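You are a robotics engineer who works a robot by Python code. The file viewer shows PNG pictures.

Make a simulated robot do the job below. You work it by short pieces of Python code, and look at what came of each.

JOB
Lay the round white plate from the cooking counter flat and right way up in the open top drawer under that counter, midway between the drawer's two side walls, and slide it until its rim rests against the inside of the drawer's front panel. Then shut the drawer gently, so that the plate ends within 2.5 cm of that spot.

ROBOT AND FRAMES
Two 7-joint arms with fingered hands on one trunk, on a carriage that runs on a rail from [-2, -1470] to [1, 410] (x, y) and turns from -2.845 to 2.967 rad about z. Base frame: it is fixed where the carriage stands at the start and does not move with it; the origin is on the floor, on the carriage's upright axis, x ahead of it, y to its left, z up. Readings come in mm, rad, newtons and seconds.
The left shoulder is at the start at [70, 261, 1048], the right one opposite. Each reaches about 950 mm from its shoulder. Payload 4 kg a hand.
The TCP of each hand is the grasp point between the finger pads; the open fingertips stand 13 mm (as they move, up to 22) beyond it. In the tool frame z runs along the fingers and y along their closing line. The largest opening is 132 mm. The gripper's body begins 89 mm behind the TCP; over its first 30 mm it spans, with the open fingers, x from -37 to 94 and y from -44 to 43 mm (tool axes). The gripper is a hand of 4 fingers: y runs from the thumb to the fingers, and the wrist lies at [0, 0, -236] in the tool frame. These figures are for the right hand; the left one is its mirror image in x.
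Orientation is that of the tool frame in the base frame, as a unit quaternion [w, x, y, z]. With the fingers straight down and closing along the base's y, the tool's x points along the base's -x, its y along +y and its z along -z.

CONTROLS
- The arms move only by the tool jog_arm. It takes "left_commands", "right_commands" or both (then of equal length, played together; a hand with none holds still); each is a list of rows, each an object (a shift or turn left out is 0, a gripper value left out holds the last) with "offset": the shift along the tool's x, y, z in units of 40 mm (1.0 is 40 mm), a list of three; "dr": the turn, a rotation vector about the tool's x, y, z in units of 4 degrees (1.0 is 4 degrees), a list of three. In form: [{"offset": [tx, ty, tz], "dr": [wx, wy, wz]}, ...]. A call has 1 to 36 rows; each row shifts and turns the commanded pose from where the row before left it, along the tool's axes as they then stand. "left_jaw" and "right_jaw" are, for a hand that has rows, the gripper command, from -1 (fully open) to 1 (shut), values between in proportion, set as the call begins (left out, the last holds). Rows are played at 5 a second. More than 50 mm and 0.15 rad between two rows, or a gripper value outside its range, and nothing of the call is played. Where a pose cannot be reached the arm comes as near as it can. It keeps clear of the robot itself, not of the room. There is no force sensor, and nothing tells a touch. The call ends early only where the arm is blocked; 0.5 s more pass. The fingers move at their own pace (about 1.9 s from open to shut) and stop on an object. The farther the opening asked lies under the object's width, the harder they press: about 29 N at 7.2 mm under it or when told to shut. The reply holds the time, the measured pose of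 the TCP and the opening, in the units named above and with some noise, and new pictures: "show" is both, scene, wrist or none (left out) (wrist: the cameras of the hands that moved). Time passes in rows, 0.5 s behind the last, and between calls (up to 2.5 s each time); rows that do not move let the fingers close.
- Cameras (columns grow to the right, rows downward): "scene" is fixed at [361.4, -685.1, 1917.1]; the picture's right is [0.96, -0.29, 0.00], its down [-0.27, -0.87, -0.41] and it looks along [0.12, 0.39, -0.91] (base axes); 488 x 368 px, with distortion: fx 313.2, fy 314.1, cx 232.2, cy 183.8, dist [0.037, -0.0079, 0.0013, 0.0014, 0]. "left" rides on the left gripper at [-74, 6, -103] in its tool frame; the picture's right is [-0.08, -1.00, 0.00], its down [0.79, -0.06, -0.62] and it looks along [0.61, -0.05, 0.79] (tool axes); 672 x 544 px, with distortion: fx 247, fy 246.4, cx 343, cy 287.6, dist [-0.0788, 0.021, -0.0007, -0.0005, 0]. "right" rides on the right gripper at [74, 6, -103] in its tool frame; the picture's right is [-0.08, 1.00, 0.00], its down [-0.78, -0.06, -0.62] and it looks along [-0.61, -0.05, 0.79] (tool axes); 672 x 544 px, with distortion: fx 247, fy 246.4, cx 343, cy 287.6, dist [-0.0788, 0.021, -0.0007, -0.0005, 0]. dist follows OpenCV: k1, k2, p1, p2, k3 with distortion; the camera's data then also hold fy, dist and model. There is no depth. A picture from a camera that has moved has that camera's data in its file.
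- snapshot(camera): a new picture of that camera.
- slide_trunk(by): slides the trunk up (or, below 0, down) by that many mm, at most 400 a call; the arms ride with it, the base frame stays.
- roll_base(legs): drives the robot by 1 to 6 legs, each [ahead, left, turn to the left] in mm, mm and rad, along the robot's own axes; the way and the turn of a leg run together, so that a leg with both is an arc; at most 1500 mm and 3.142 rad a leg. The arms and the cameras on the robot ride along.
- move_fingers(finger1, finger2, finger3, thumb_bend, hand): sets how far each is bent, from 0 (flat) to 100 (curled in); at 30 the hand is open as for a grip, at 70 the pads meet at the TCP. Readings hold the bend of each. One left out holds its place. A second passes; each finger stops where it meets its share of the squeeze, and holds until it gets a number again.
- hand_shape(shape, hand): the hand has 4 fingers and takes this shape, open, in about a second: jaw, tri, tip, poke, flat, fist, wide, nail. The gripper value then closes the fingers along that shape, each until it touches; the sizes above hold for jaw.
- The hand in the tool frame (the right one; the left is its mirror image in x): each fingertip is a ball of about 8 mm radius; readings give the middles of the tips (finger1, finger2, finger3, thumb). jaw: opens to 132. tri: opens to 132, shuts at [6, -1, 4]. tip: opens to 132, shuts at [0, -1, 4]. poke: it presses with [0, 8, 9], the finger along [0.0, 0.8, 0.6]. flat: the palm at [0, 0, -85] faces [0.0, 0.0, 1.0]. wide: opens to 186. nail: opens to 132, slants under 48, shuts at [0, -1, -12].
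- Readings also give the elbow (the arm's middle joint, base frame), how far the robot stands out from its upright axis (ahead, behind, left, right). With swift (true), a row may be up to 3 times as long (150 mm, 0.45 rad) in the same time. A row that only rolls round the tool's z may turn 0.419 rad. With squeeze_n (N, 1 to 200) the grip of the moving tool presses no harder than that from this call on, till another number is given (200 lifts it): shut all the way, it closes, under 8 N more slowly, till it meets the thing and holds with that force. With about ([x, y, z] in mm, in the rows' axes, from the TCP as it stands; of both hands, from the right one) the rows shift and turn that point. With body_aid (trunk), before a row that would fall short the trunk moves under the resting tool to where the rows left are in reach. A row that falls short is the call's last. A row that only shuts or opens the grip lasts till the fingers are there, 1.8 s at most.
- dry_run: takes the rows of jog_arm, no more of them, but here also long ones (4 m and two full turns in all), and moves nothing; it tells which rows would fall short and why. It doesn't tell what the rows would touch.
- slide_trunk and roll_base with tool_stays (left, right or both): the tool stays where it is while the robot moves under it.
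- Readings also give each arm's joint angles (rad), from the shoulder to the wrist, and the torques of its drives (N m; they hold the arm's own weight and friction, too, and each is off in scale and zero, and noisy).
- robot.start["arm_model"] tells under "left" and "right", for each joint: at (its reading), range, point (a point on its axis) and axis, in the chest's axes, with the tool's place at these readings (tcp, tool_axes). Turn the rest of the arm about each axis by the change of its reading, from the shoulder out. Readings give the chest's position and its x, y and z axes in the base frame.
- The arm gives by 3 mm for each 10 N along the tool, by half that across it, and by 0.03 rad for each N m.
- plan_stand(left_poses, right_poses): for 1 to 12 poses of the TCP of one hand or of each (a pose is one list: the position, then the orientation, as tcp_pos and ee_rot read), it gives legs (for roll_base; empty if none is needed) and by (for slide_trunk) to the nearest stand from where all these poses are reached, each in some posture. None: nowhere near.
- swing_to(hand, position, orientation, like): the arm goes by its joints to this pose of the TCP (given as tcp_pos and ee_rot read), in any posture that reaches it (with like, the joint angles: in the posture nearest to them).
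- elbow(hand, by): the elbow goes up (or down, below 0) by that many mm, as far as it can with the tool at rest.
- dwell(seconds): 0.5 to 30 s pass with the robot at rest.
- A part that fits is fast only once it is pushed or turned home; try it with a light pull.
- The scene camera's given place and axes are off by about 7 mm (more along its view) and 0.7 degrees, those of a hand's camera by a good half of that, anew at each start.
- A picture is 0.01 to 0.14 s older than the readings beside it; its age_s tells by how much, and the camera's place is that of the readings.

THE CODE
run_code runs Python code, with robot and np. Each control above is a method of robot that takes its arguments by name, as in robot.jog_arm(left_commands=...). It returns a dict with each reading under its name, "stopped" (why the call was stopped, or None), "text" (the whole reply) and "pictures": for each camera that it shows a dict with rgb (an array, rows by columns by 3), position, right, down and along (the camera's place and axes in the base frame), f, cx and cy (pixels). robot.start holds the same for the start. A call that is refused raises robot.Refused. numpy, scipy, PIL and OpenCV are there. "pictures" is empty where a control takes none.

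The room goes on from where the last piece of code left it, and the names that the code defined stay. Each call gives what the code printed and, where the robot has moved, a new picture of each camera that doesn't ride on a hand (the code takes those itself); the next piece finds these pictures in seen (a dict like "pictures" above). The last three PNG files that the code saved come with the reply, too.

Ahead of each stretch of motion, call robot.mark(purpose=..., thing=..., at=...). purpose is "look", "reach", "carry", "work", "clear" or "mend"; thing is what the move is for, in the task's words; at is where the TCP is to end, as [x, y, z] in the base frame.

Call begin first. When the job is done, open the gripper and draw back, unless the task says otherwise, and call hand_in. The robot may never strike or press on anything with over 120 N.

Request:
begin()

```text
The code runs in /workdir/runs/start0.
t: 0.0
left_tcp_pos: [626.1, -16.2, 1106.0]
left_ee_rot: [0.0, 0.0, 1.0, -0.001]
left_grip_width: 132.0
left_shape: jaw
left_bend: [30.0, 30.0, 30.0, 30.0]
left_fingertips: [[-23.1, 73.7, 5.1], [-0.2, 73.4, 5.3], [23.3, 74.4, 5.4], [0.0, -76.2, 4.0]]
left_joint angles: [1.984, -0.126, -1.351, 0.442, -1.534, 2.011, -0.951]
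left_joint torques: [23.84, 1.91, 3.65, 0.16, 0.67, 0.26, -0.07]
left_elbow: [400.8, 183.3, 1202.6]
right_tcp_pos: [348.3, -480.7, 1141.4]
right_ee_rot: [0.0, 0.0, 1.0, -0.001]
right_grip_width: 132.0
right_shape: jaw
right_bend: [30.0, 30.0, 30.0, 30.0]
right_fingertips: [[22.4, 73.7, 5.3], [-0.2, 74.6, 4.8], [-23.1, 73.9, 5.0], [0.4, -75.3, 3.8]]
right_joint angles: [0.288, 2.487, -0.223, 1.689, -0.686, 1.627, 1.468]
right_joint torques: [2.17, 10.83, 8.46, -4.61, 0.54, 0.02, 0.23]
right_elbow: [16.8, -493.1, 1337.9]
trunk travel left (down, up): [-525.0, 415.0]
robot x, y, heading: [-4.2, 2.5, 0.0]
stands out: [726.0, 218.0, 620.0, 1680.0]
chest position: [-0.5, -0.5, 1046.2]
chest axes: [[1.0, 0.0, 0.0], [0.0, 1.0, 0.0], [0.0, 0.0, 1.0]]
at 0 s; pictures: scene
```

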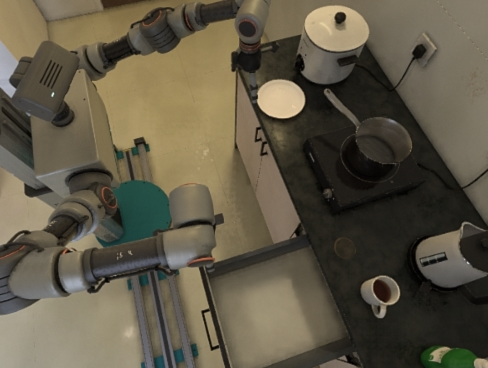

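```python
import numpy as np, cv2
from PIL import Image
print(robot.start.keys())
for k,v in robot.start.items():
    if k not in('pictures','text'): print(k, v)
P={}
for c in ['scene','left','right']:
    r=robot.snapshot(camera=c)
    p=r['pictures'][c]; P[c]=p
    print(c,{k:v for k,v in p.items() if k!='rgb'})
    im=Image.fromarray(p['rgb'])
    s=3 if c=='scene' else 2
    im.resize((im.width*s,im.height*s),Image.BICUBIC).save(f'{c}0.png')
```

```text
dict_keys(['stopped', 'text', 't', 'left_tcp_pos', 'left_ee_rot', 'left_grip_width', 'left_shape', 'left_bend', 'left_fingertips', 'left_joint angles', 'left_joint torques', 'left_elbow', 'right_tcp_pos', 'right_ee_rot', 'right_grip_width', 'right_shape', 'right_bend', 'right_fingertips', 'right_joint angles', 'right_joint torques', 'right_elbow', 'trunk travel left (down, up)', 'robot x, y, heading', 'stands out', 'chest position', 'chest axes', 'pictures', 'arm_model'])
stopped None
t 0.0
left_tcp_pos [626.1, -16.2, 1106.0]
left_ee_rot [0.0, 0.0, 1.0, -0.001]
left_grip_width 132.0
left_shape jaw
left_bend [30.0, 30.0, 30.0, 30.0]
left_fingertips [[-23.1, 73.7, 5.1], [-0.2, 73.4, 5.3], [23.3, 74.4, 5.4], [0.0, -76.2, 4.0]]
left_joint angles [1.984, -0.126, -1.351, 0.442, -1.534, 2.011, -0.951]
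left_joint torques [23.84, 1.91, 3.65, 0.16, 0.67, 0.26, -0.07]
left_elbow [400.8, 183.3, 1202.6]
right_tcp_pos [348.3, -480.7, 1141.4]
right_ee_rot [0.0, 0.0, 1.0, -0.001]
right_grip_width 132.0
right_shape jaw
right_bend [30.0, 30.0, 30.0, 30.0]
right_fingertips [[22.4, 73.7, 5.3], [-0.2, 74.6, 4.8], [-23.1, 73.9, 5.0], [0.4, -75.3, 3.8]]
right_joint angles [0.288, 2.487, -0.223, 1.689, -0.686, 1.627, 1.468]
right_joint torques [2.17, 10.83, 8.46, -4.61, 0.54, 0.02, 0.23]
right_elbow [16.8, -493.1, 1337.9]
trunk travel left (down, up) [-525.0, 415.0]
robot x, y, heading [-4.2, 2.5, 0.0]
stands out [726.0, 218.0, 620.0, 1680.0]
chest position [-0.5, -0.5, 1046.2]
chest axes [[1.0, 0.0, 0.0], [0.0, 1.0, 0.0], [0.0, 0.0, 1.0]]
arm_model {'left': {'at': [1.98479, -0.12514, -1.35071, 0.44087, -1.53345, 2.00992, -0.95051], 'range': [[-1.15192, 2.96706], [-0.40143, 2.56563], [-2.56563, 2.56563], [0.03491, 2.51327], [-2.86234, 2.86234], [-2.00713, 2.00713], [-3.00197, 3.00197]], 'point': [[70.0, 187.9, 0.0], [70.0, 261.0, 0.0], [171.5, 247.1, 44.6], [402.2, 184.2, 153.4], [497.9, 154.3, 199.5], [625.7, -16.6, 295.0], [625.7, -16.6, 240.0]], 'axis': [[0.0, -1.0, 0.0], [-0.4023, 0.0, 0.9155], [-0.9084, 0.1248, -0.3991], [0.3676, -0.2166, -0.9044], [-0.7364, 0.5261, -0.4253], [0.5813, 0.8137, 0.0], [-0.0002, 0.0001, 1.0]], 'slides': [False, False, False, False, False, False, False], 'tcp': [625.7, -16.6, 58.7], 'tool_axes': [[-1.0, 0.0, -0.0002], [0.0, 1.0, -0.0001], [0.0002, -0.0001, -1.0]]}, 'right': {'at': [0.2878, 2.48744, -0.22393, 1.68913, -0.68557, 1.62682, 1.46695], 'range': [[-1.15192, 2.96706], [-0.40143, 2.56563], [-2.56563, 2.56563], [0.03491, 2.51327], [-2.86234, 2.86234], [-2.00713, 2.00713], [-3.00197, 3.00197]], 'point': [[70.0, -188.0, 0.0], [70.0, -261.1, 0.0],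 [44.8, -329.1, 85.1], [16.6, -493.3, 288.1], [118.2, -523.8, 318.3], [348.0, -482.5, 330.9], [348.0, -482.6, 275.9]], 'axis': [[0.0, -1.0, 0.0], [-0.9589, 0.0, -0.2838], [-0.2252, -0.6085, 0.761], [0.0445, 0.7738, 0.6319], [0.9931, -0.1032, 0.0563], [0.1033, 0.9946, -0.0003], [0.0002, -0.0003, -1.0]], 'slides': [False, False, False, False, False, False, False], 'tcp': [348.0, -482.6, 94.6], 'tool_axes': [[-1.0, -0.0003, -0.0002], [-0.0003, 1.0, -0.0003], [0.0002, -0.0003, -1.0]]}}
scene {'position': array([ 361.4, -685.1, 1917.1]), 'right': array([ 0.9556, -0.2946,  0.    ]), 'down': array([-0.2689, -0.8722, -0.4087]), 'along': array([ 0.1204,  0.3906, -0.9127]), 'f': 313.2, 'cx': 232.2, 'cy': 183.8, 'fy': 314.1, 'dist': array([ 0.037 , -0.0079,  0.0013,  0.0014,  0.    ]), 'model': 'radial', 'age_s': 0.053}
left {'position': array([ 700.2,  -11.6, 1209.2]), 'right': array([ 0.0776, -0.997 ,  0.0017]), 'down': array([-0.7849, -0.0601,  0.6167]), 'along': array([-0.6148, -0.0492, -0.7871]), 'f': 247.0, 'cx': 343.0, 'cy': 287.6, 'fy': 246.4, 'dist': array([-0.0788,  0.021 , -0.0007, -0.0005,  0.    ]), 'model': 'radial', 'age_s': 0.048}
right {'position': array([ 274. , -477. , 1244.6]), 'right': array([7.78e-02, 9.97e-01, 2.00e-04]), 'down': array([ 0.7839, -0.0612,  0.6178]), 'along': array([ 0.6159, -0.0479, -0.7864]), 'f': 247.0, 'cx': 343.0, 'cy': 287.6, 'fy': 246.4, 'dist': array([-0.0788,  0.021 , -0.0007, -0.0005,  0.    ]), 'model': 'radial', 'age_s': 0.047}
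at 0 s; pictures: scene0.png, left0.png, right0.png
```

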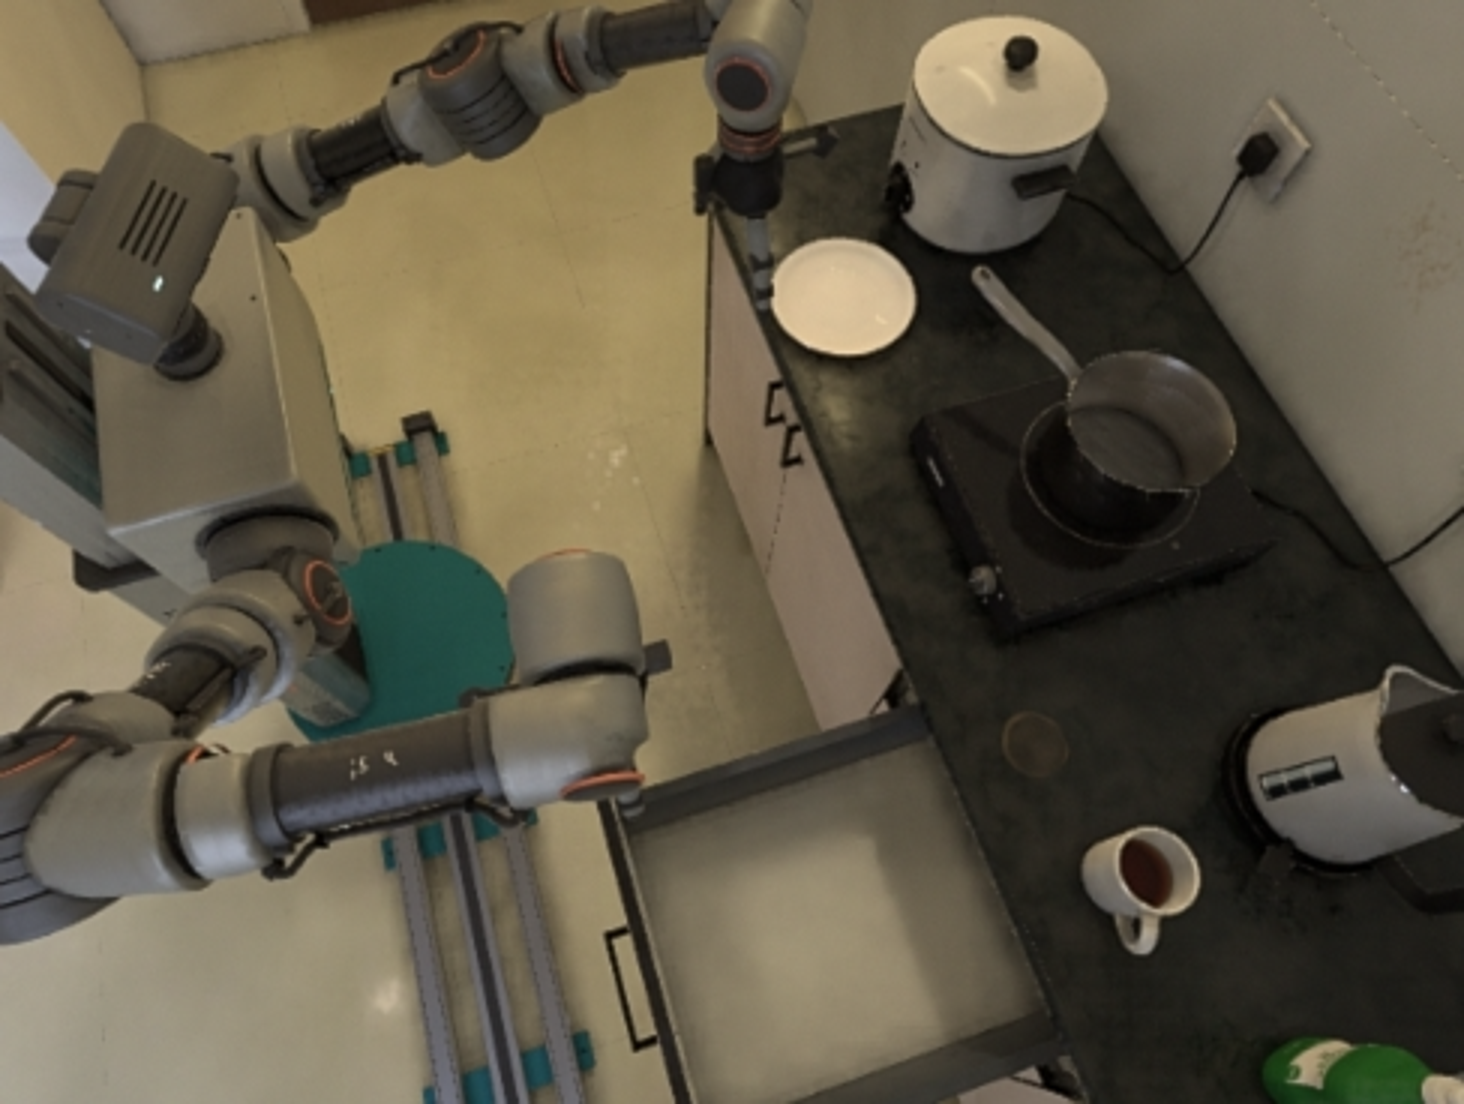

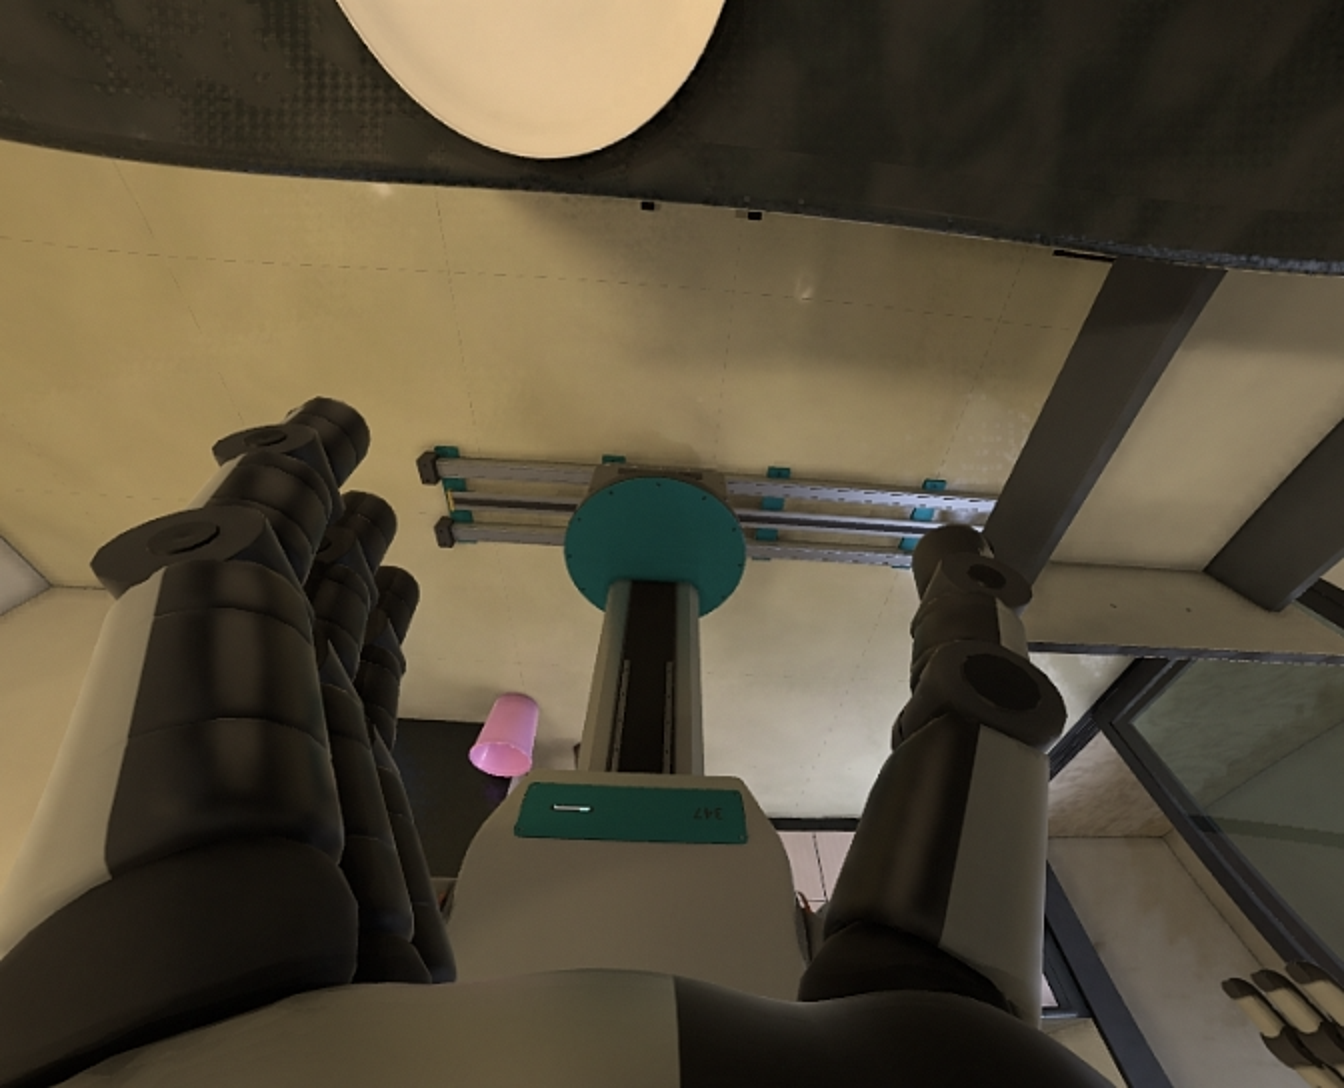

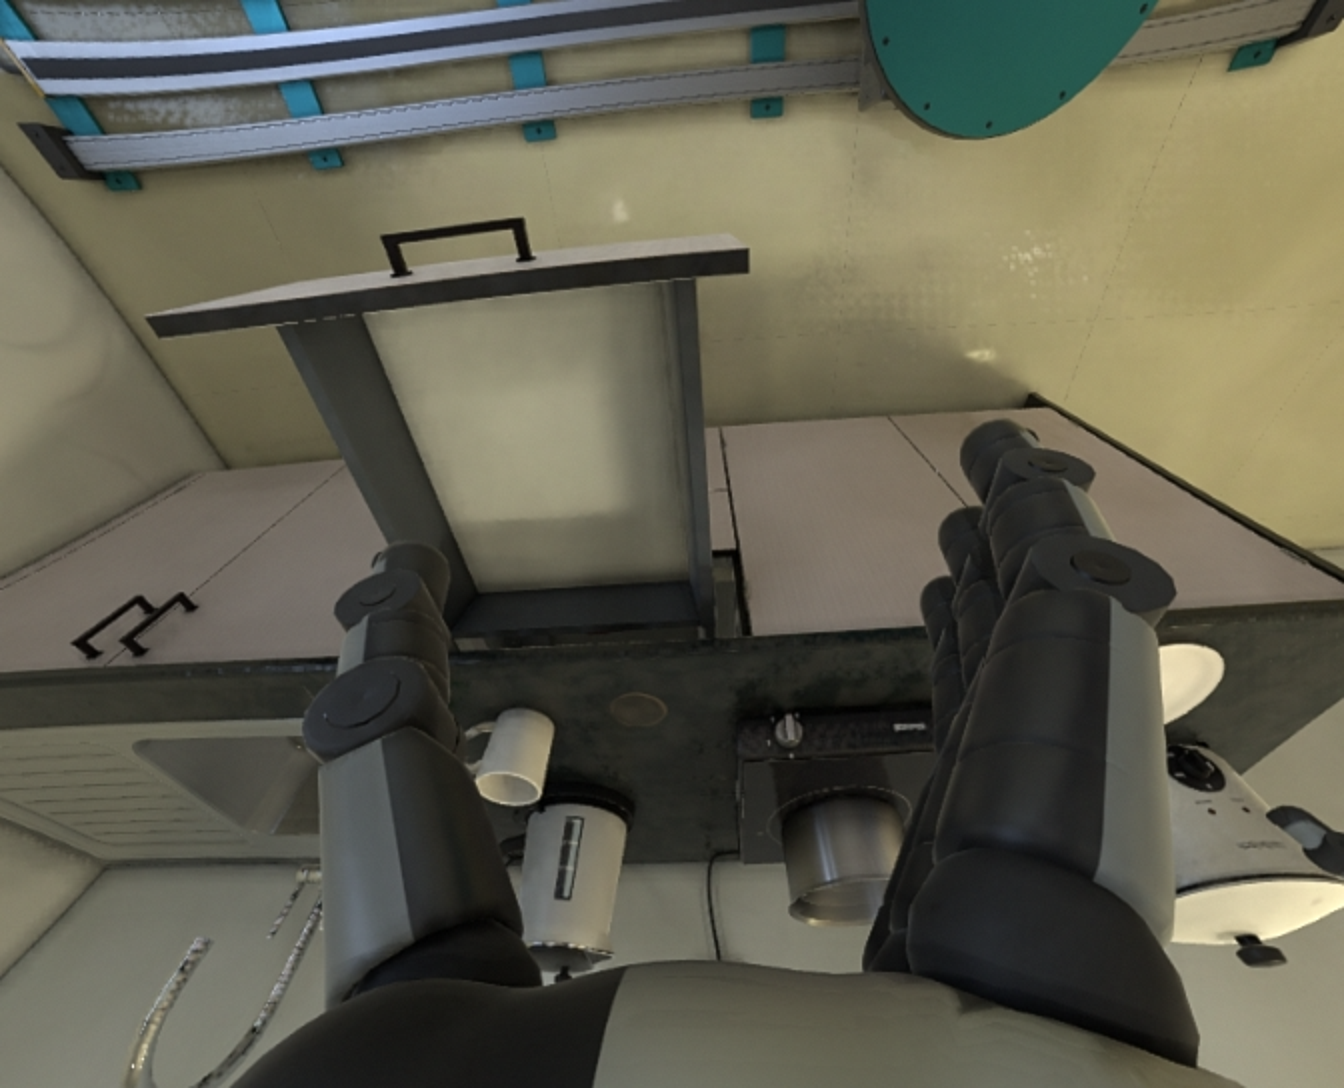

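```python
from scipy.spatial.transform import Rotation as Rot
from scipy.optimize import least_squares
def K(p): return np.array([[p['f'],0,p['cx']],[0,p.get('fy',p['f']),p['cy']],[0,0,1.]])
def Rm(p): return np.array([p['right'],p['down'],p['along']]).T
def ray(p,u,v):
    x=cv2.undistortPointsIter(np.array([[[u,v]]],float),K(p),np.array(p['dist'],float),None,None,(cv2.TERM_CRITERIA_COUNT|cv2.TERM_CRITERIA_EPS,100,1e-10))[0,0]
    d=Rm(p)@np.array([x[0],x[1],1.]); return d/np.linalg.norm(d)
def onz(p,u,v,z,ax=2):
    d=ray(p,u,v); o=np.array(p['position']); return o+d*(z-o[ax])/d[ax]
def proj(p,X):
    X=np.atleast_2d(np.array(X,float)); c=(X-np.array(p['position']))@Rm(p)
    x=c[:,0]/c[:,2];y=c[:,1]/c[:,2];k1,k2,p1,p2,k3=p['dist'];r2=x*x+y*y
    f=1+k1*r2+k2*r2*r2+k3*r2**3
    xd=x*f+2*p1*x*y+p2*(r2+2*x*x); yd=y*f+p1*(r2+2*y*y)+2*p2*x*y
    return np.c_[p['f']*xd+p['cx'],p.get('fy',p['f'])*yd+p['cy']]
def tri(obs):
    A=np.zeros((3,3));b=np.zeros(3)
    for p,u,v in obs:
        d=ray(p,u,v);M=np.eye(3)-np.outer(d,d);A+=M;b+=M@np.array(p['position'])
    X=np.linalg.solve(A,b)
    return X,[np.round(proj(p,X)[0]-[u,v],1) for p,u,v in obs]
def avg(c,n=8):
    ps=[robot.snapshot(camera=c)['pictures'][c] for i in range(n)]
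    p=dict(ps[-1]); p['rgb']=np.mean([q['rgb'].astype(float) for q in ps],0)
    for k in ['position','right','down','along']: p[k]=np.mean([q[k] for q in ps],0)
    return p
def crop(p,x0,y0,x1,y1,s,name,gamma=1.0,pts=None,grid=True):
    im=np.clip(255*(np.array(p['rgb'],float)/255)**gamma,0,255).astype(np.uint8)[y0:y1,x0:x1]
    im=cv2.resize(im,None,fx=s,fy=s,interpolation=cv2.INTER_CUBIC)
    if grid:
        st=10 if s>=6 else 20 if s>=3 else 50
        for x in range((x0//st+1)*st,x1,st):
            X=int((x-x0+.5)*s); cv2.line(im,(X,0),(X,8),(255,255,0),1); cv2.putText(im,str(x),(X-12,20),0,0.4,(255,255,0),1)
        for y in range((y0//st+1)*st,y1,st):
            Y=int((y-y0+.5)*s); cv2.line(im,(0,Y),(8,Y),(255,255,0),1); cv2.putText(im,str(y),(10,Y+4),0,0.4,(255,255,0),1)
    if pts is not None:
        for u,v in pts:
            if np.isfinite(u) and abs(u)<5000 and abs(v)<5000: cv2.circle(im,(int((u-x0+.5)*s),int((v-y0+.5)*s)),2,(255,0,0),-1)
    Image.fromarray(im).save(name)
S0=avg('scene');L0=avg('left');R0=avg('right')
crop(S0,230,50,330,150,10,'a.png',0.8)
crop(S0,180,215,380,368,6,'b.png',0.6)
crop(R0,50,90,400,350,4,'c.png',0.6)
```

```text
at 0 s; pictures: a.png, b.png, c.png
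```

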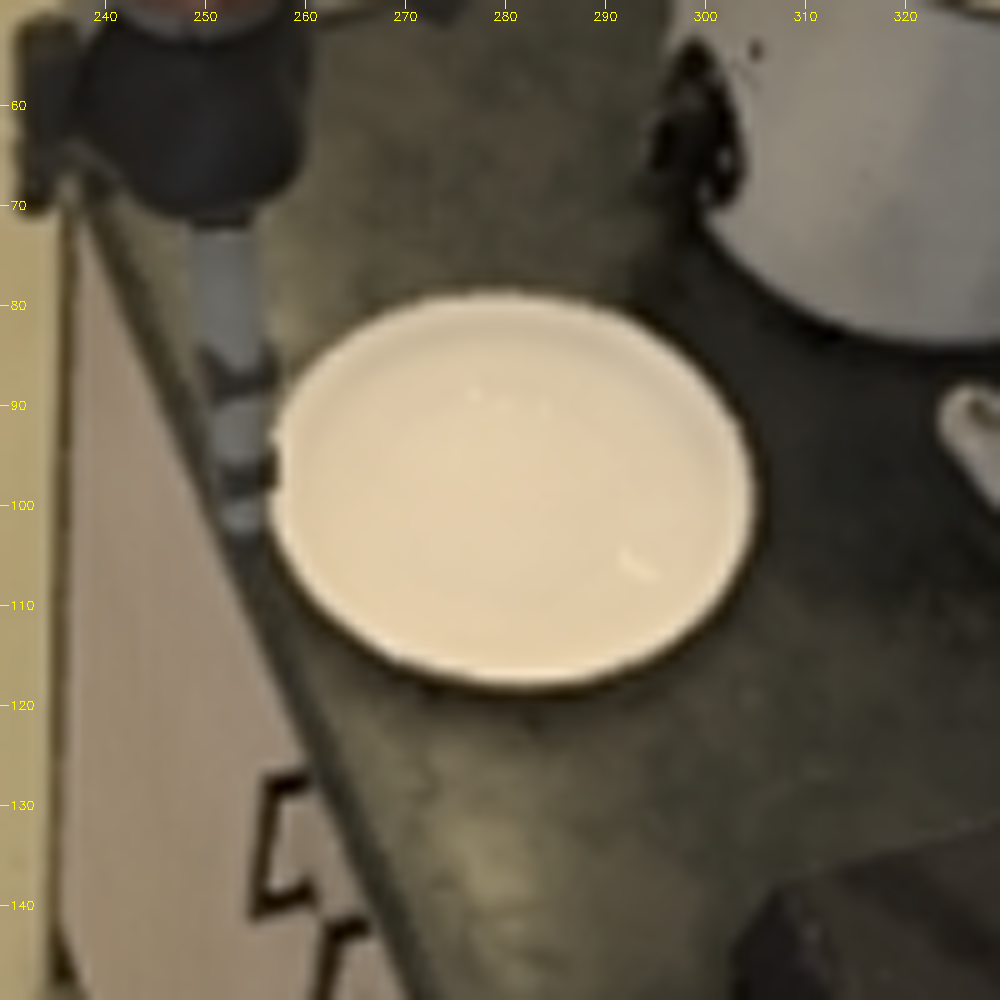

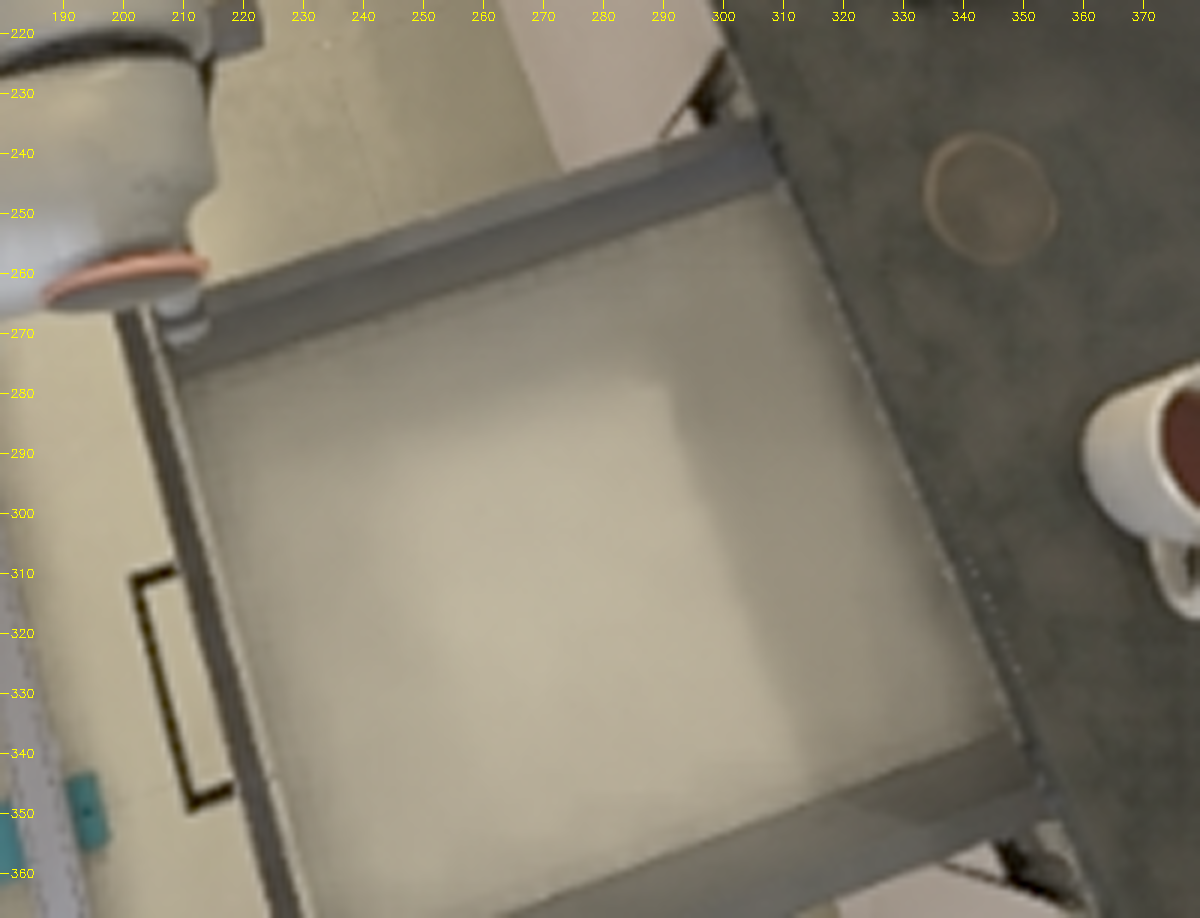

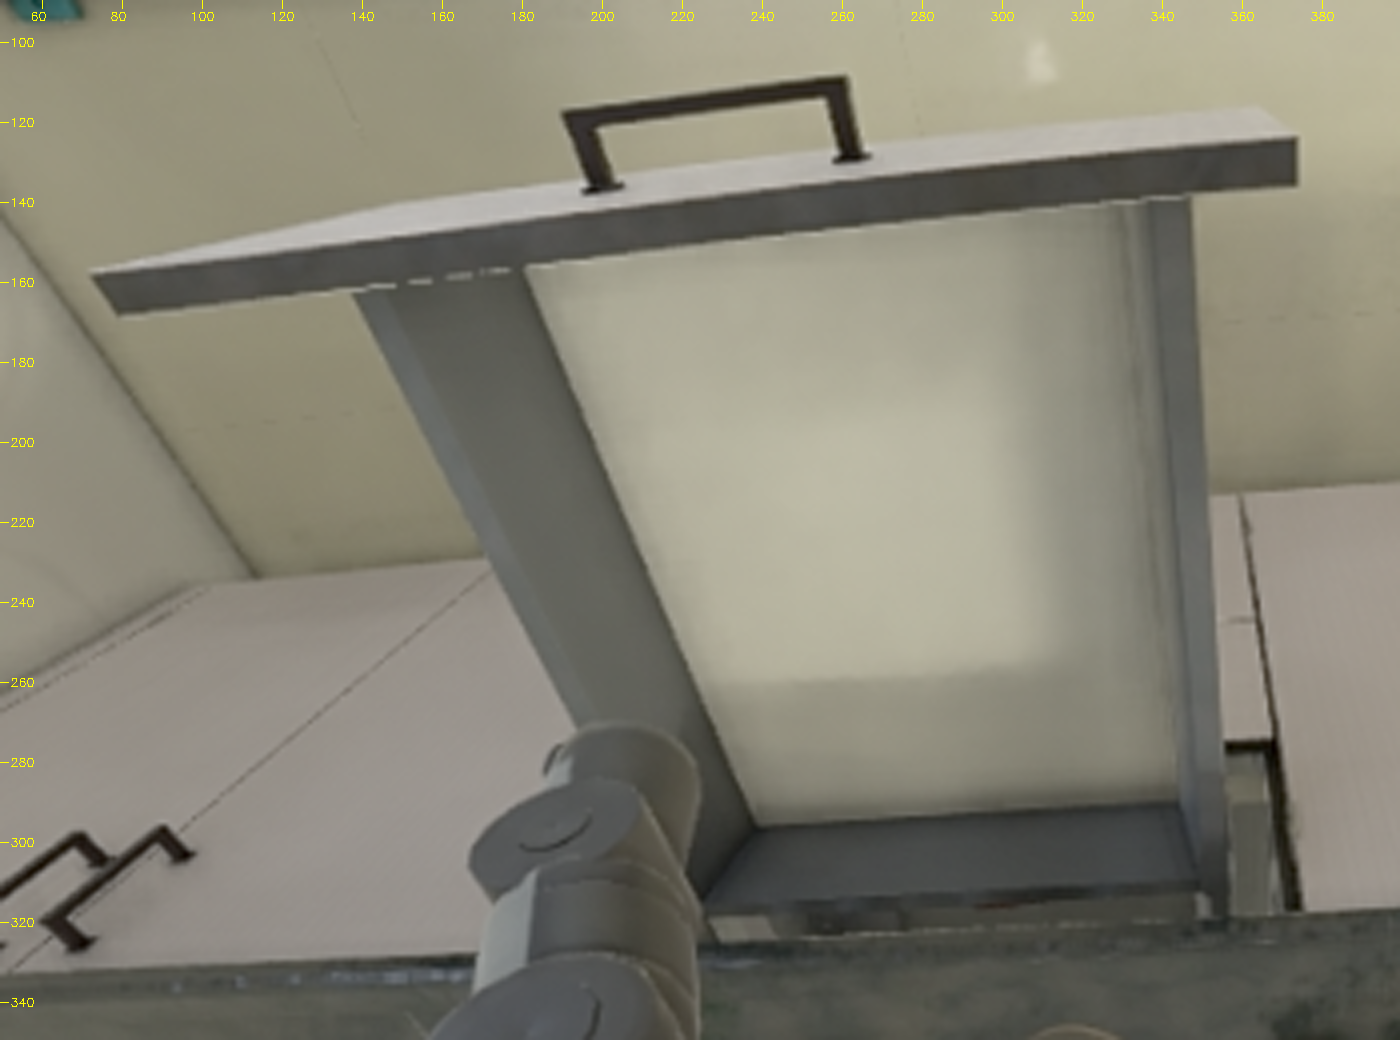

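```python
crop(L0,140,0,400,130,5,'a.png',0.8)
crop(L0,480,100,672,345,5,'b.png',0.6)
crop(R0,540,280,672,420,8,'c.png',0.8)
print('ring',tri([(S0,344.5,247.6),(R0,318.5,354.3)]))
print('handle corner L',tri([(S0,202.2,311.2),(R0,258.5,111.2)]))
print('handle corner R',tri([(S0,211.7,348.4),(R0,194,119.5)]))
```

```text
ring (array([ 789.92761232, -573.89556179,  859.93916789]), [array([-0.1,  1.9]), array([2.3, 0.9])])
handle corner L (array([ 276.00940513, -613.33076091,  768.49200655]), [array([-0.3,  0.2]), array([0.3, 0.8])])
handle corner R (array([ 276.2829448 , -728.74852825,  758.65026415]), [array([-0.4,  0.2]), array([0.5, 1. ])])
at 0 s; pictures: a.png, b.png, c.png
```

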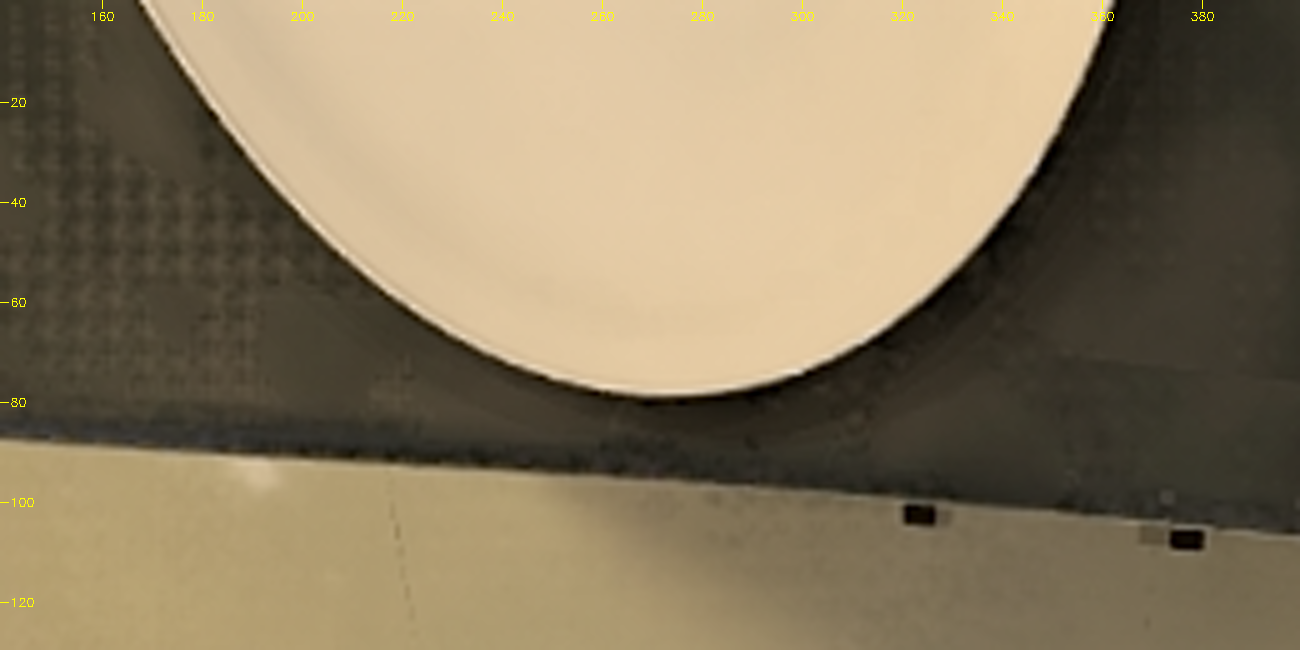

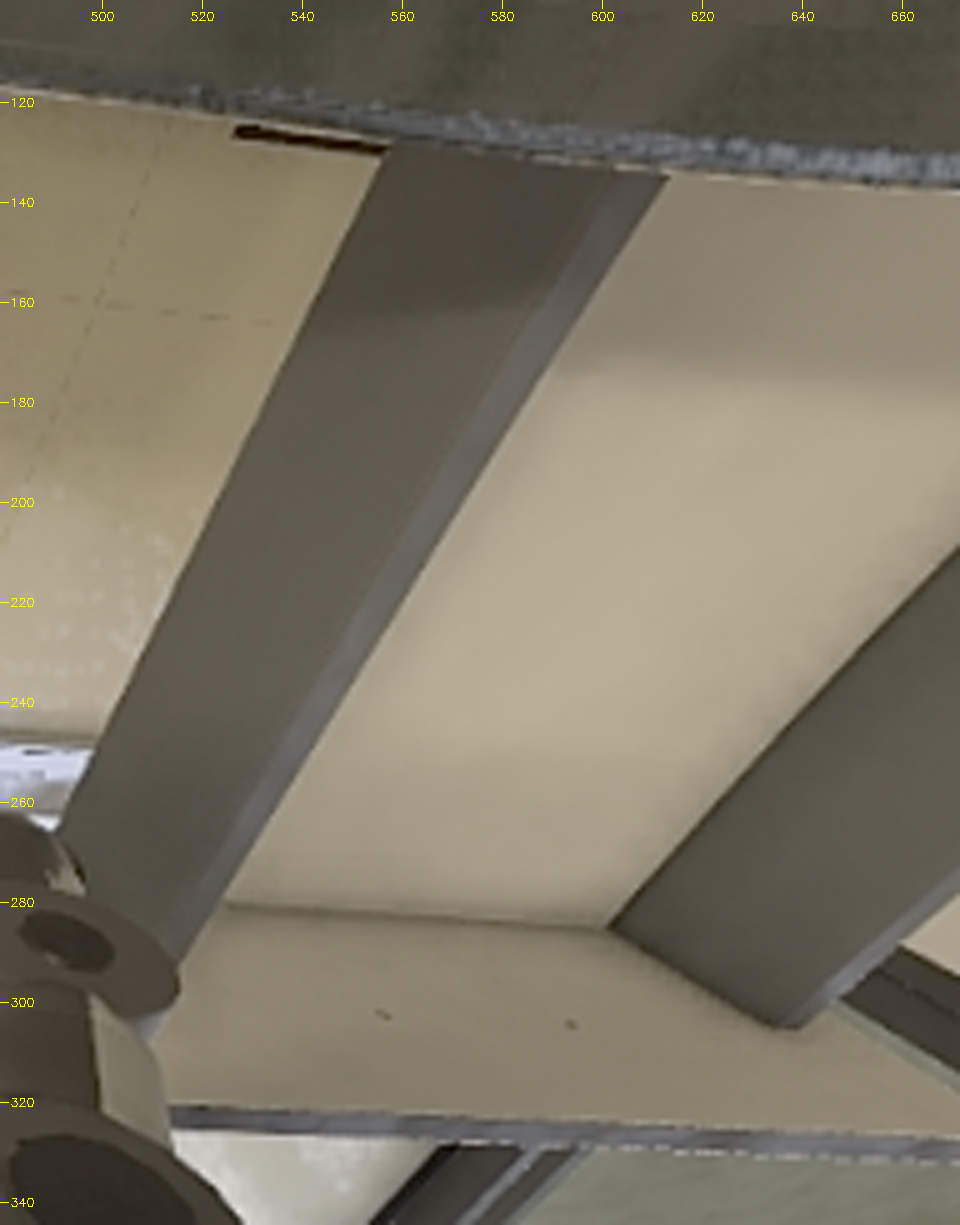

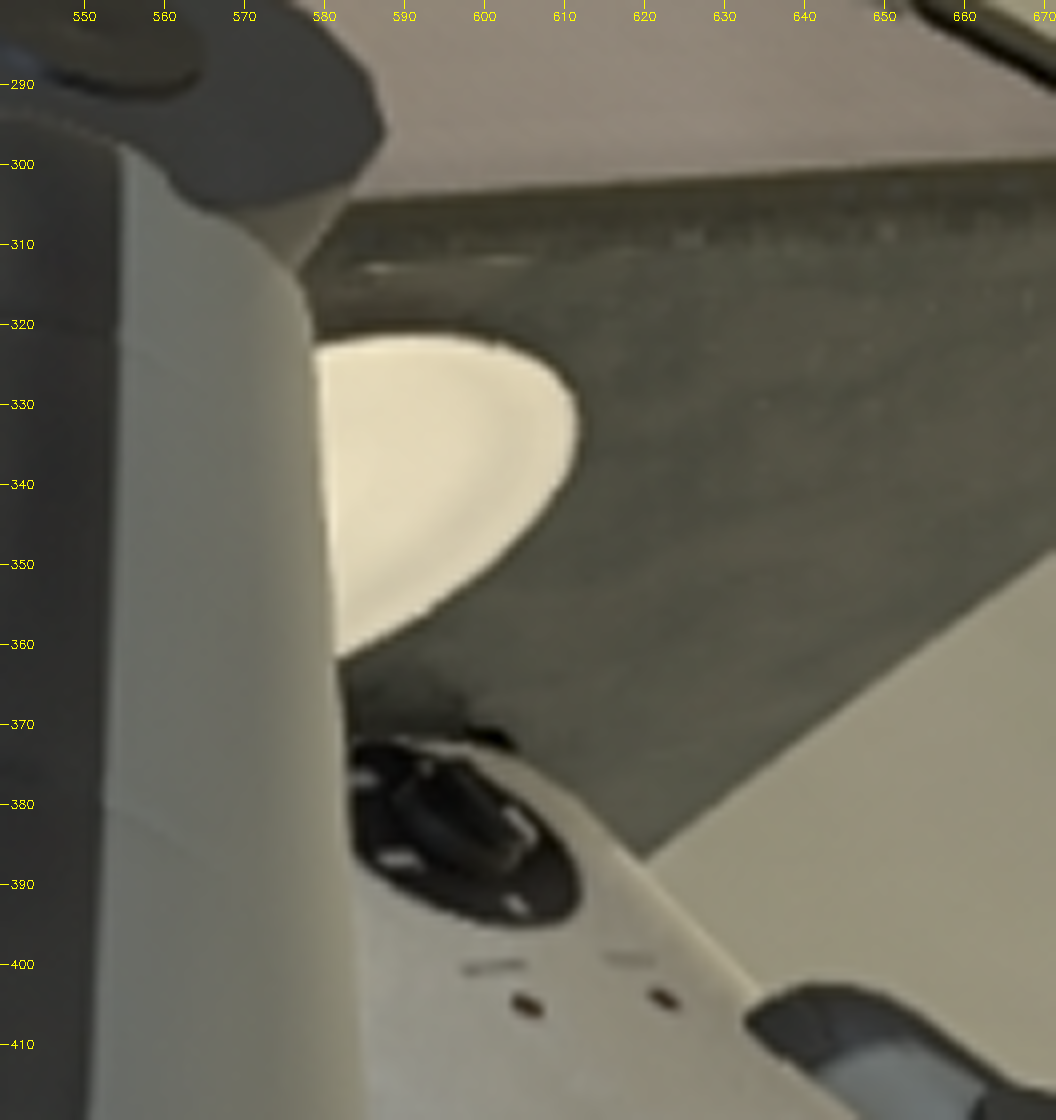

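```python
from scipy.ndimage import map_coordinates, gaussian_filter
def gray(p): return np.array(p['rgb'],float).mean(2)
def edge_at(g,pt,n,w=3,sign=0):
    t=np.arange(-w,w+.01,0.1); n=np.array(n,float)/np.linalg.norm(n); tg=np.array([-n[1],n[0]])
    pr=np.mean([map_coordinates(g,[pt[1]+t*n[1]+k*tg[1],pt[0]+t*n[0]+k*tg[0]],order=3,mode='nearest') for k in(-1,0,1)],0)
    d=np.gradient(pr); d=np.abs(d) if sign==0 else d*sign
    i=np.argmax(d); lo=max(0,i-8);hi=min(len(t),i+9); ww=np.clip(d[lo:hi]-0.5*d[i],0,None)
    tt=(t[lo:hi]*ww).sum()/ww.sum()
    return np.array(pt)+tt*n
def edge_line(p,a,b,n=8,w=2,sign=0):
    g=gray(p);a=np.array(a,float);b=np.array(b,float);d=(b-a);nn=np.array([-d[1],d[0]])
    return np.array([edge_at(g,a+d*s,nn,w,sign) for s in np.linspace(0,1,n)])
def plate_contour(p,seed,thr=130):
    g=gray(p); m=(g>thr).astype(np.uint8); nl,lab=cv2.connectedComponents(m); m=(lab==lab[seed[1],seed[0]]).astype(np.uint8)
    c=max(cv2.findContours(m,cv2.RETR_EXTERNAL,cv2.CHAIN_APPROX_NONE)[0],key=len)[:,0,:].astype(float)
    out=[]
    for i in range(0,len(c),3):
        t=c[(i+3)%len(c)]-c[i-3]; 
        if np.linalg.norm(t)<1: continue
        if c[i,0]<3 or c[i,1]<3 or c[i,0]>g.shape[1]-4 or c[i,1]>g.shape[0]-4: continue
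        out.append(edge_at(g,c[i],[-t[1],t[0]],2.5))
    return np.array(out)
cS=plate_contour(S0,(280,98)); cS=cS[cS[:,0]>259.5]
cL=plate_contour(L0,(270,30))
cR=plate_contour(R0,(595,335)); cR=cR[cR[:,0]>584]
def fitplate(obs,x0=[760,20,880,90]):
    def f(x):
        r=[]
        for p,c,w in obs:
            for u,v in c:
                X=onz(p,u,v,x[2]); r.append(w*(np.hypot(X[0]-x[0],X[1]-x[1])-x[3]))
        return np.array(r)
    s=least_squares(f,x0); return s.x,np.sqrt(np.mean(s.fun**2))
print(fitplate([(S0,cS,1),(L0,cL,1),(R0,cR,1)]))
print(fitplate([(S0,cS,1),(L0,cL,1)]))
print(fitplate([(R0,cR,1),(L0,cL,1)]))
for z in (860,870,880,890):
  for nm,p,c in (('S',S0,cS),('L',L0,cL),('R',R0,cR)):
    X=np.array([onz(p,u,v,z) for u,v in c]); s=least_squares(lambda x:np.hypot(X[:,0]-x[0],X[:,1]-x[1])-x[2],[760,20,90]); print(z,nm,s.x.round(1),np.std(s.fun).round(2))
```

```text
(array([812.16778146,  72.79204848, 868.59217253,  97.49405627]), np.float64(3.46698777540013))
(array([810.50709036,  70.90764268, 875.04783299,  96.83770026]), np.float64(3.1068018304964182))
(array([816.27904265,  70.75737307, 866.62174567, 100.02775831]), np.float64(1.0772457443684456))
860 S [810.3  84.9 101.4] 0.53
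860 L [820.6  73.3 104.1] 0.08
860 R [828.7  76.9 103.5] 0.28
870 S [806.   77.7 100.4] 0.53
870 L [817.2  70.8 101.1] 0.08
870 R [814.3  62.5 100.8] 0.27
880 S [801.8  70.4  99.5] 0.52
880 L [813.7  68.4  98.1] 0.08
880 R [799.9  48.1  98.1] 0.26
890 S [797.5  63.1  98.5] 0.52
890 L [810.3  66.   95.1] 0.07
890 R [785.4  33.7  95.4] 0.26
at 0 s; pictures: none, as the robot has not moved
```

```python
names=['xo','xi','zp','ypl','ypr','yli','ylo','yri','yro','zw','zf','xb','xc','zc','yaw','px','py','pz','pr','zcb','hx','hz','hyl','hyr']
x0=dict(xo=305,xi=323,zp=825,ypl=-430,ypr=-910,yli=-490,ylo=-475,yri=-850,yro=-865,zw=790,zf=700,xb=770,xc=690,zc=855,yaw=0,px=812,py=70,pz=873,pr=99,zcb=830,hx=276,hz=763,hyl=-613,hyr=-729)
def corr(p,d):
    q=dict(p);R=Rot.from_rotvec(d[3:6]).as_matrix()
    q['position']=np.array(p['position'])+d[:3]
    for k in('right','down','along'): q[k]=R@np.array(p[k])
    Rr=Rm(q);U,_,Vt=np.linalg.svd(Rr);Rr=U@Vt
    q['right'],q['down'],q['along']=Rr.T
    return q
def W(m,X):
    c,s=np.cos(m['yaw']),np.sin(m['yaw']);X=np.array(X,float)-[500,-670,0]
    return np.array([c*X[0]-s*X[1],s*X[0]+c*X[1],X[2]])+[500,-670,0]
def LY(a,b): return lambda m:(W(m,[m[a],0,m[b]]),W(m,[m[a],-1000,m[b]]))
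def LX(a,b): return lambda m:(W(m,[0,m[a],m[b]]),W(m,[1000,m[a],m[b]]))
def cr(X,Y,x0,y0,s): return (X/s+x0-.5,Y/s+y0-.5)
def polyedge(p,pts,w=1.5):
    g=gray(p);pts=np.array(pts,float);d=pts[-1]-pts[0];n=[-d[1],d[0]]
    return np.array([edge_at(g,q,n,w) for q in pts])
r_=lambda L:[cr(X,Y,50,90,4) for X,Y in L]
s_=lambda L:[cr(X,Y,180,215,6) for X,Y in L]
l_=lambda L:[cr(X,Y,480,100,5) for X,Y in L]
la=lambda L:[cr(X,Y,140,0,5) for X,Y in L]
lines=[
('R',LY('xo','zp'),r_([(200,260),(450,228),(700,197),(1000,165),(1250,143)])),
('R',LY('xi','zp'),r_([(200,306),(330,292),(700,245),(1000,213),(1250,189)])),
('R',LX('yri','zf'),r_([(545,310),(600,445),(670,612),(745,797)])),
('R',LX('yro','zw'),r_([(375,330),(440,465),(550,675)])),
('R',LX('ylo','zw'),r_([(1193,230),(1203,400),(1210,490)])),
('R',LX('yli','zw'),r_([(1150,230),(1163,400),(1178,600)])),
('R',LY('xb','zf'),r_([(790,824),(950,815),(1150,804)])),
('L',LY('xi','zf'),l_([(260,907),(420,916),(580,926)])),
('L',LY('xi','zp'),l_([(220,1107),(500,1118),(800,1131)])),
('L',LY('xo','zp'),l_([(220,1132),(330,1137),(800,1155)])),
('L',LX('yri','zf'),l_([(640,895),(780,738),(940,566)])),
('L',LX('yli','zw'),l_([(650,205),(520,410),(380,630),(240,870)])),
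('L',LX('yro','zw'),l_([(850,993),(900,930),(950,885)])[:0]),
('L',LY('xc','zc'),la([(30,439),(400,464),(800,490),(1280,533)])+l_([(100,95),(700,175),(930,193)])),
('S',LX('yri','zf'),s_([(550,900),(750,825),(960,745)])),
('S',LX('yli','zf'),s_([(230,365),(480,280),(740,195)])),
('S',LX('ylo','zw'),s_([(250,275),(400,225),(540,180)])),
('S',LX('yro','zw'),s_([(870,888),(930,865)])),
('S',LY('xo','zp'),s_([(125,360),(165,515),(255,860)])),
('S',LY('xi','zp'),s_([(152,360),(192,515),(287,860)])),
]
cams={'S':S0,'L':L0,'R':R0}
LO=[(c,f,polyedge(cams[c],pts)) for c,f,pts in lines if len(pts)]
ptsobs=[('R',lambda m:W(m,[m['xo'],m['ypr'],m['zp']]),cr(91,274,50,90,4)),('R',lambda m:W(m,[m['xi'],m['ypr'],m['zp']]),cr(118,316,50,90,4)),
('R',lambda m:W(m,[m['xo'],m['ypl'],m['zp']]),cr(1298,138,50,90,4)),('R',lambda m:W(m,[m['xi'],m['ypl'],m['zp']]),cr(1298,185,50,90,4)),
('R',lambda m:W(m,[m['xb'],m['yri'],m['zf']]),cr(756,827,50,90,4)),('R',lambda m:W(m,[m['xb'],m['yli'],m['zf']]),cr(1179,802,50,90,4)),
('L',lambda m:W(m,[m['xi'],m['yri'],m['zf']]),cr(610,927,480,100,5)),('L',lambda m:W(m,[m['xi'],m['yri'],m['zw']]),cr(778,1027,480,100,5)),('L',lambda m:W(m,[m['xi'],m['yro'],m['zw']]),cr(799,1028,480,100,5)),
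('S',lambda m:W(m,[m['hx'],m['hyl'],m['hz']]),(202.2,311.2)),('S',lambda m:W(m,[m['hx'],m['hyr'],m['hz']]),(211.7,348.4)),
('R',lambda m:W(m,[m['hx'],m['hyl'],m['hz']]),(258.5,111.2)),('R',lambda m:W(m,[m['hx'],m['hyr'],m['hz']]),(194,119.5)),
]
def resid(v,verbose=False):
    m=dict(zip(names,v));e=v[len(names):];C={k:corr(cams[k],e[6*i:6*i+6]) for i,k in enumerate('SLR')}
    r=[]
    for c,f,pts in LO:
        a,b=f(m);p=C[c];n=np.cross(a-p['position'],b-a);n/=np.linalg.norm(n)
        rr=[ray(p,u,v_)@n*p['f']/0.4 for u,v_ in pts]; r+=rr
        if verbose: print(c,np.round(np.array(rr)*.4,1))
    for c,f,uv in ptsobs:
        rr=(proj(C[c],f(m))[0]-uv); r+=list(rr/0.6)
        if verbose: print('pt',c,rr.round(1))
    for c,cc in (('S',cS[::3]),('L',cL[::5]),('R',cR[::2])):
        for u,v_ in cc:
            X=onz(C[c],u,v_,m['pz']); r.append((np.hypot(X[0]-m['px'],X[1]-m['py'])-m['pr']-(0.0))/(np.linalg.norm(X-C[c]['position'])/C[c]['f'])/0.5)
    ring=e[18:20]
    for c,uv in(('S',(344.5,247.6)),('R',(318.5,354.3))): r+=list((proj(C[c],[ring[0],ring[1],m['zc']])[0]-uv)/0.5)
    r+=list(e[0:3]/6)+list(e[3:6]/0.008)
    for i in(1,2): r+=list(e[6*i:6*i+3]/3)+list(e[6*i+3:6*i+6]/0.005)
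    r+=[(m['zcb']-830)/10,((m['yli']-m['ylo'])+(m['yri']-m['yro']))/0.5,((m['yli']+m['yri'])-(m['ypl']+m['ypr']))/2,((m['yli']+m['yri'])-(m['hyl']+m['hyr']))/3]
    return np.array(r)
v0=np.r_[[x0[k] for k in names],np.zeros(18),790,-574]
sol=least_squares(resid,v0,x_scale=np.r_[[0.01 if k=='yaw' else 5 for k in names],[5,5,5,.01,.01,.01]*3,5,5],loss='soft_l1')
M=dict(zip(names,sol.x)); sd=np.sqrt(np.diag(np.linalg.pinv(sol.jac.T@sol.jac)))
print({k:(round(M[k],3 if k=='yaw' else 1),round(s,1)) for k,s in zip(names,sd)}); E=sol.x[len(names):]; print(E.round(4)); resid(sol.x,True);
```

```text
{'xo': (np.float64(308.4), np.float64(3.4)), 'xi': (np.float64(324.8), np.float64(3.4)), 'zp': (np.float64(803.9), np.float64(5.2)), 'ypl': (np.float64(-426.9), np.float64(3.3)), 'ypr': (np.float64(-927.8), np.float64(7.7)), 'yli': (np.float64(-494.7), np.float64(4.1)), 'ylo': (np.float64(-466.8), np.float64(3.7)), 'yri': (np.float64(-859.1), np.float64(6.8)), 'yro': (np.float64(-889.3), np.float64(6.8)), 'zw': (np.float64(715.7), np.float64(6.1)), 'zf': (np.float64(616.2), np.float64(6.9)), 'xb': (np.float64(775.9), np.float64(5.7)), 'xc': (np.float64(704.2), np.float64(3.8)), 'zc': (np.float64(842.4), np.float64(5.8)), 'yaw': (np.float64(0.001), np.float64(0.0)), 'px': (np.float64(819.9), np.float64(4.5)), 'py': (np.float64(73.5), np.float64(3.8)), 'pz': (np.float64(870.1), np.float64(4.8)), 'pr': (np.float64(101.5), np.float64(1.1)), 'zcb': (np.float64(830.0), np.float64(10.0)), 'hx': (np.float64(278.3), np.float64(3.7)), 'hz': (np.float64(729.0), np.float64(7.1)), 'hyl': (np.float64(-618.0), np.float64(4.6)), 'hyr': (np.float64(-736.7), np.float64(5.8))}
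[ 1.983500e+00 -4.014200e+00  1.124800e+01 -3.600000e-03 -2.400000e-03
 -6.900000e-03 -2.433600e+00 -8.005000e-01  4.995000e-01  9.200000e-03
 -1.350000e-02 -1.800000e-03  1.610800e+00  1.903600e+00 -2.281600e+00
  7.000000e-03 -2.300000e-03  2.400000e-03  8.097101e+02 -5.768169e+02]
R [ 0.  -0.   0.   0.   0.1]
R [ 0.1  0.   0.  -0.1 -0.2]
R [-0.4 -0.4 -0.3 -0.3]
R [0.5 0.6 0.5]
R [0.3 0.3 0.5]
R [-2.7 -2.7 -3.6]
R [0.1 0.1 0.1]
L [0.7 0.5 0.3]
L [-0.1 -0.1 -0.4]
L [0.  0.1 0.2]
L [-0.1  0.1  0.2]
L [-0.  -0.2 -0.3 -0.5]
L [ 0.   0.1 -0.1  0.  -0.1 -0.   0. ]
S [-1.3 -1.3 -1.2]
S [2.1 2.  1.6]
S [-0.1 -0.  -0. ]
S [0.1 0.2]
S [-0.   0.1  0. ]
S [0.  0.1 0.2]
pt R [-0.2 -0.1]
pt R [0.4 0. ]
pt R [ 0.  -0.2]
pt R [0.1 0. ]
pt R [ 0.2 -0.2]
pt R [ 3.  -0.8]
pt L [-0.5 -0.4]
pt L [-5.1  0.3]
pt L [0.3 0.7]
pt S [-0.1  0.2]
pt S [-0.4 -0.2]
pt R [0.2 0.1]
pt R [-0.1  0.1]
at 0 s; pictures: none, as the robot has not moved
```

```python
def crop2(p,x0,y0,x1,y1,s,name,lo,hi,pts=None):
    q=dict(p);q['rgb']=np.clip((np.array(p['rgb'],float)-lo)/(hi-lo)*255,0,255);crop(q,x0,y0,x1,y1,s,name,1.0,pts)
crop2(R0,310,110,390,335,6,'a.png',10,120)
crop2(L0,590,250,672,340,12,'b.png',10,130)
crop2(S0,270,215,370,368,8,'c.png',10,110)
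```

```text
at 0 s; pictures: a.png, b.png, c.png
```

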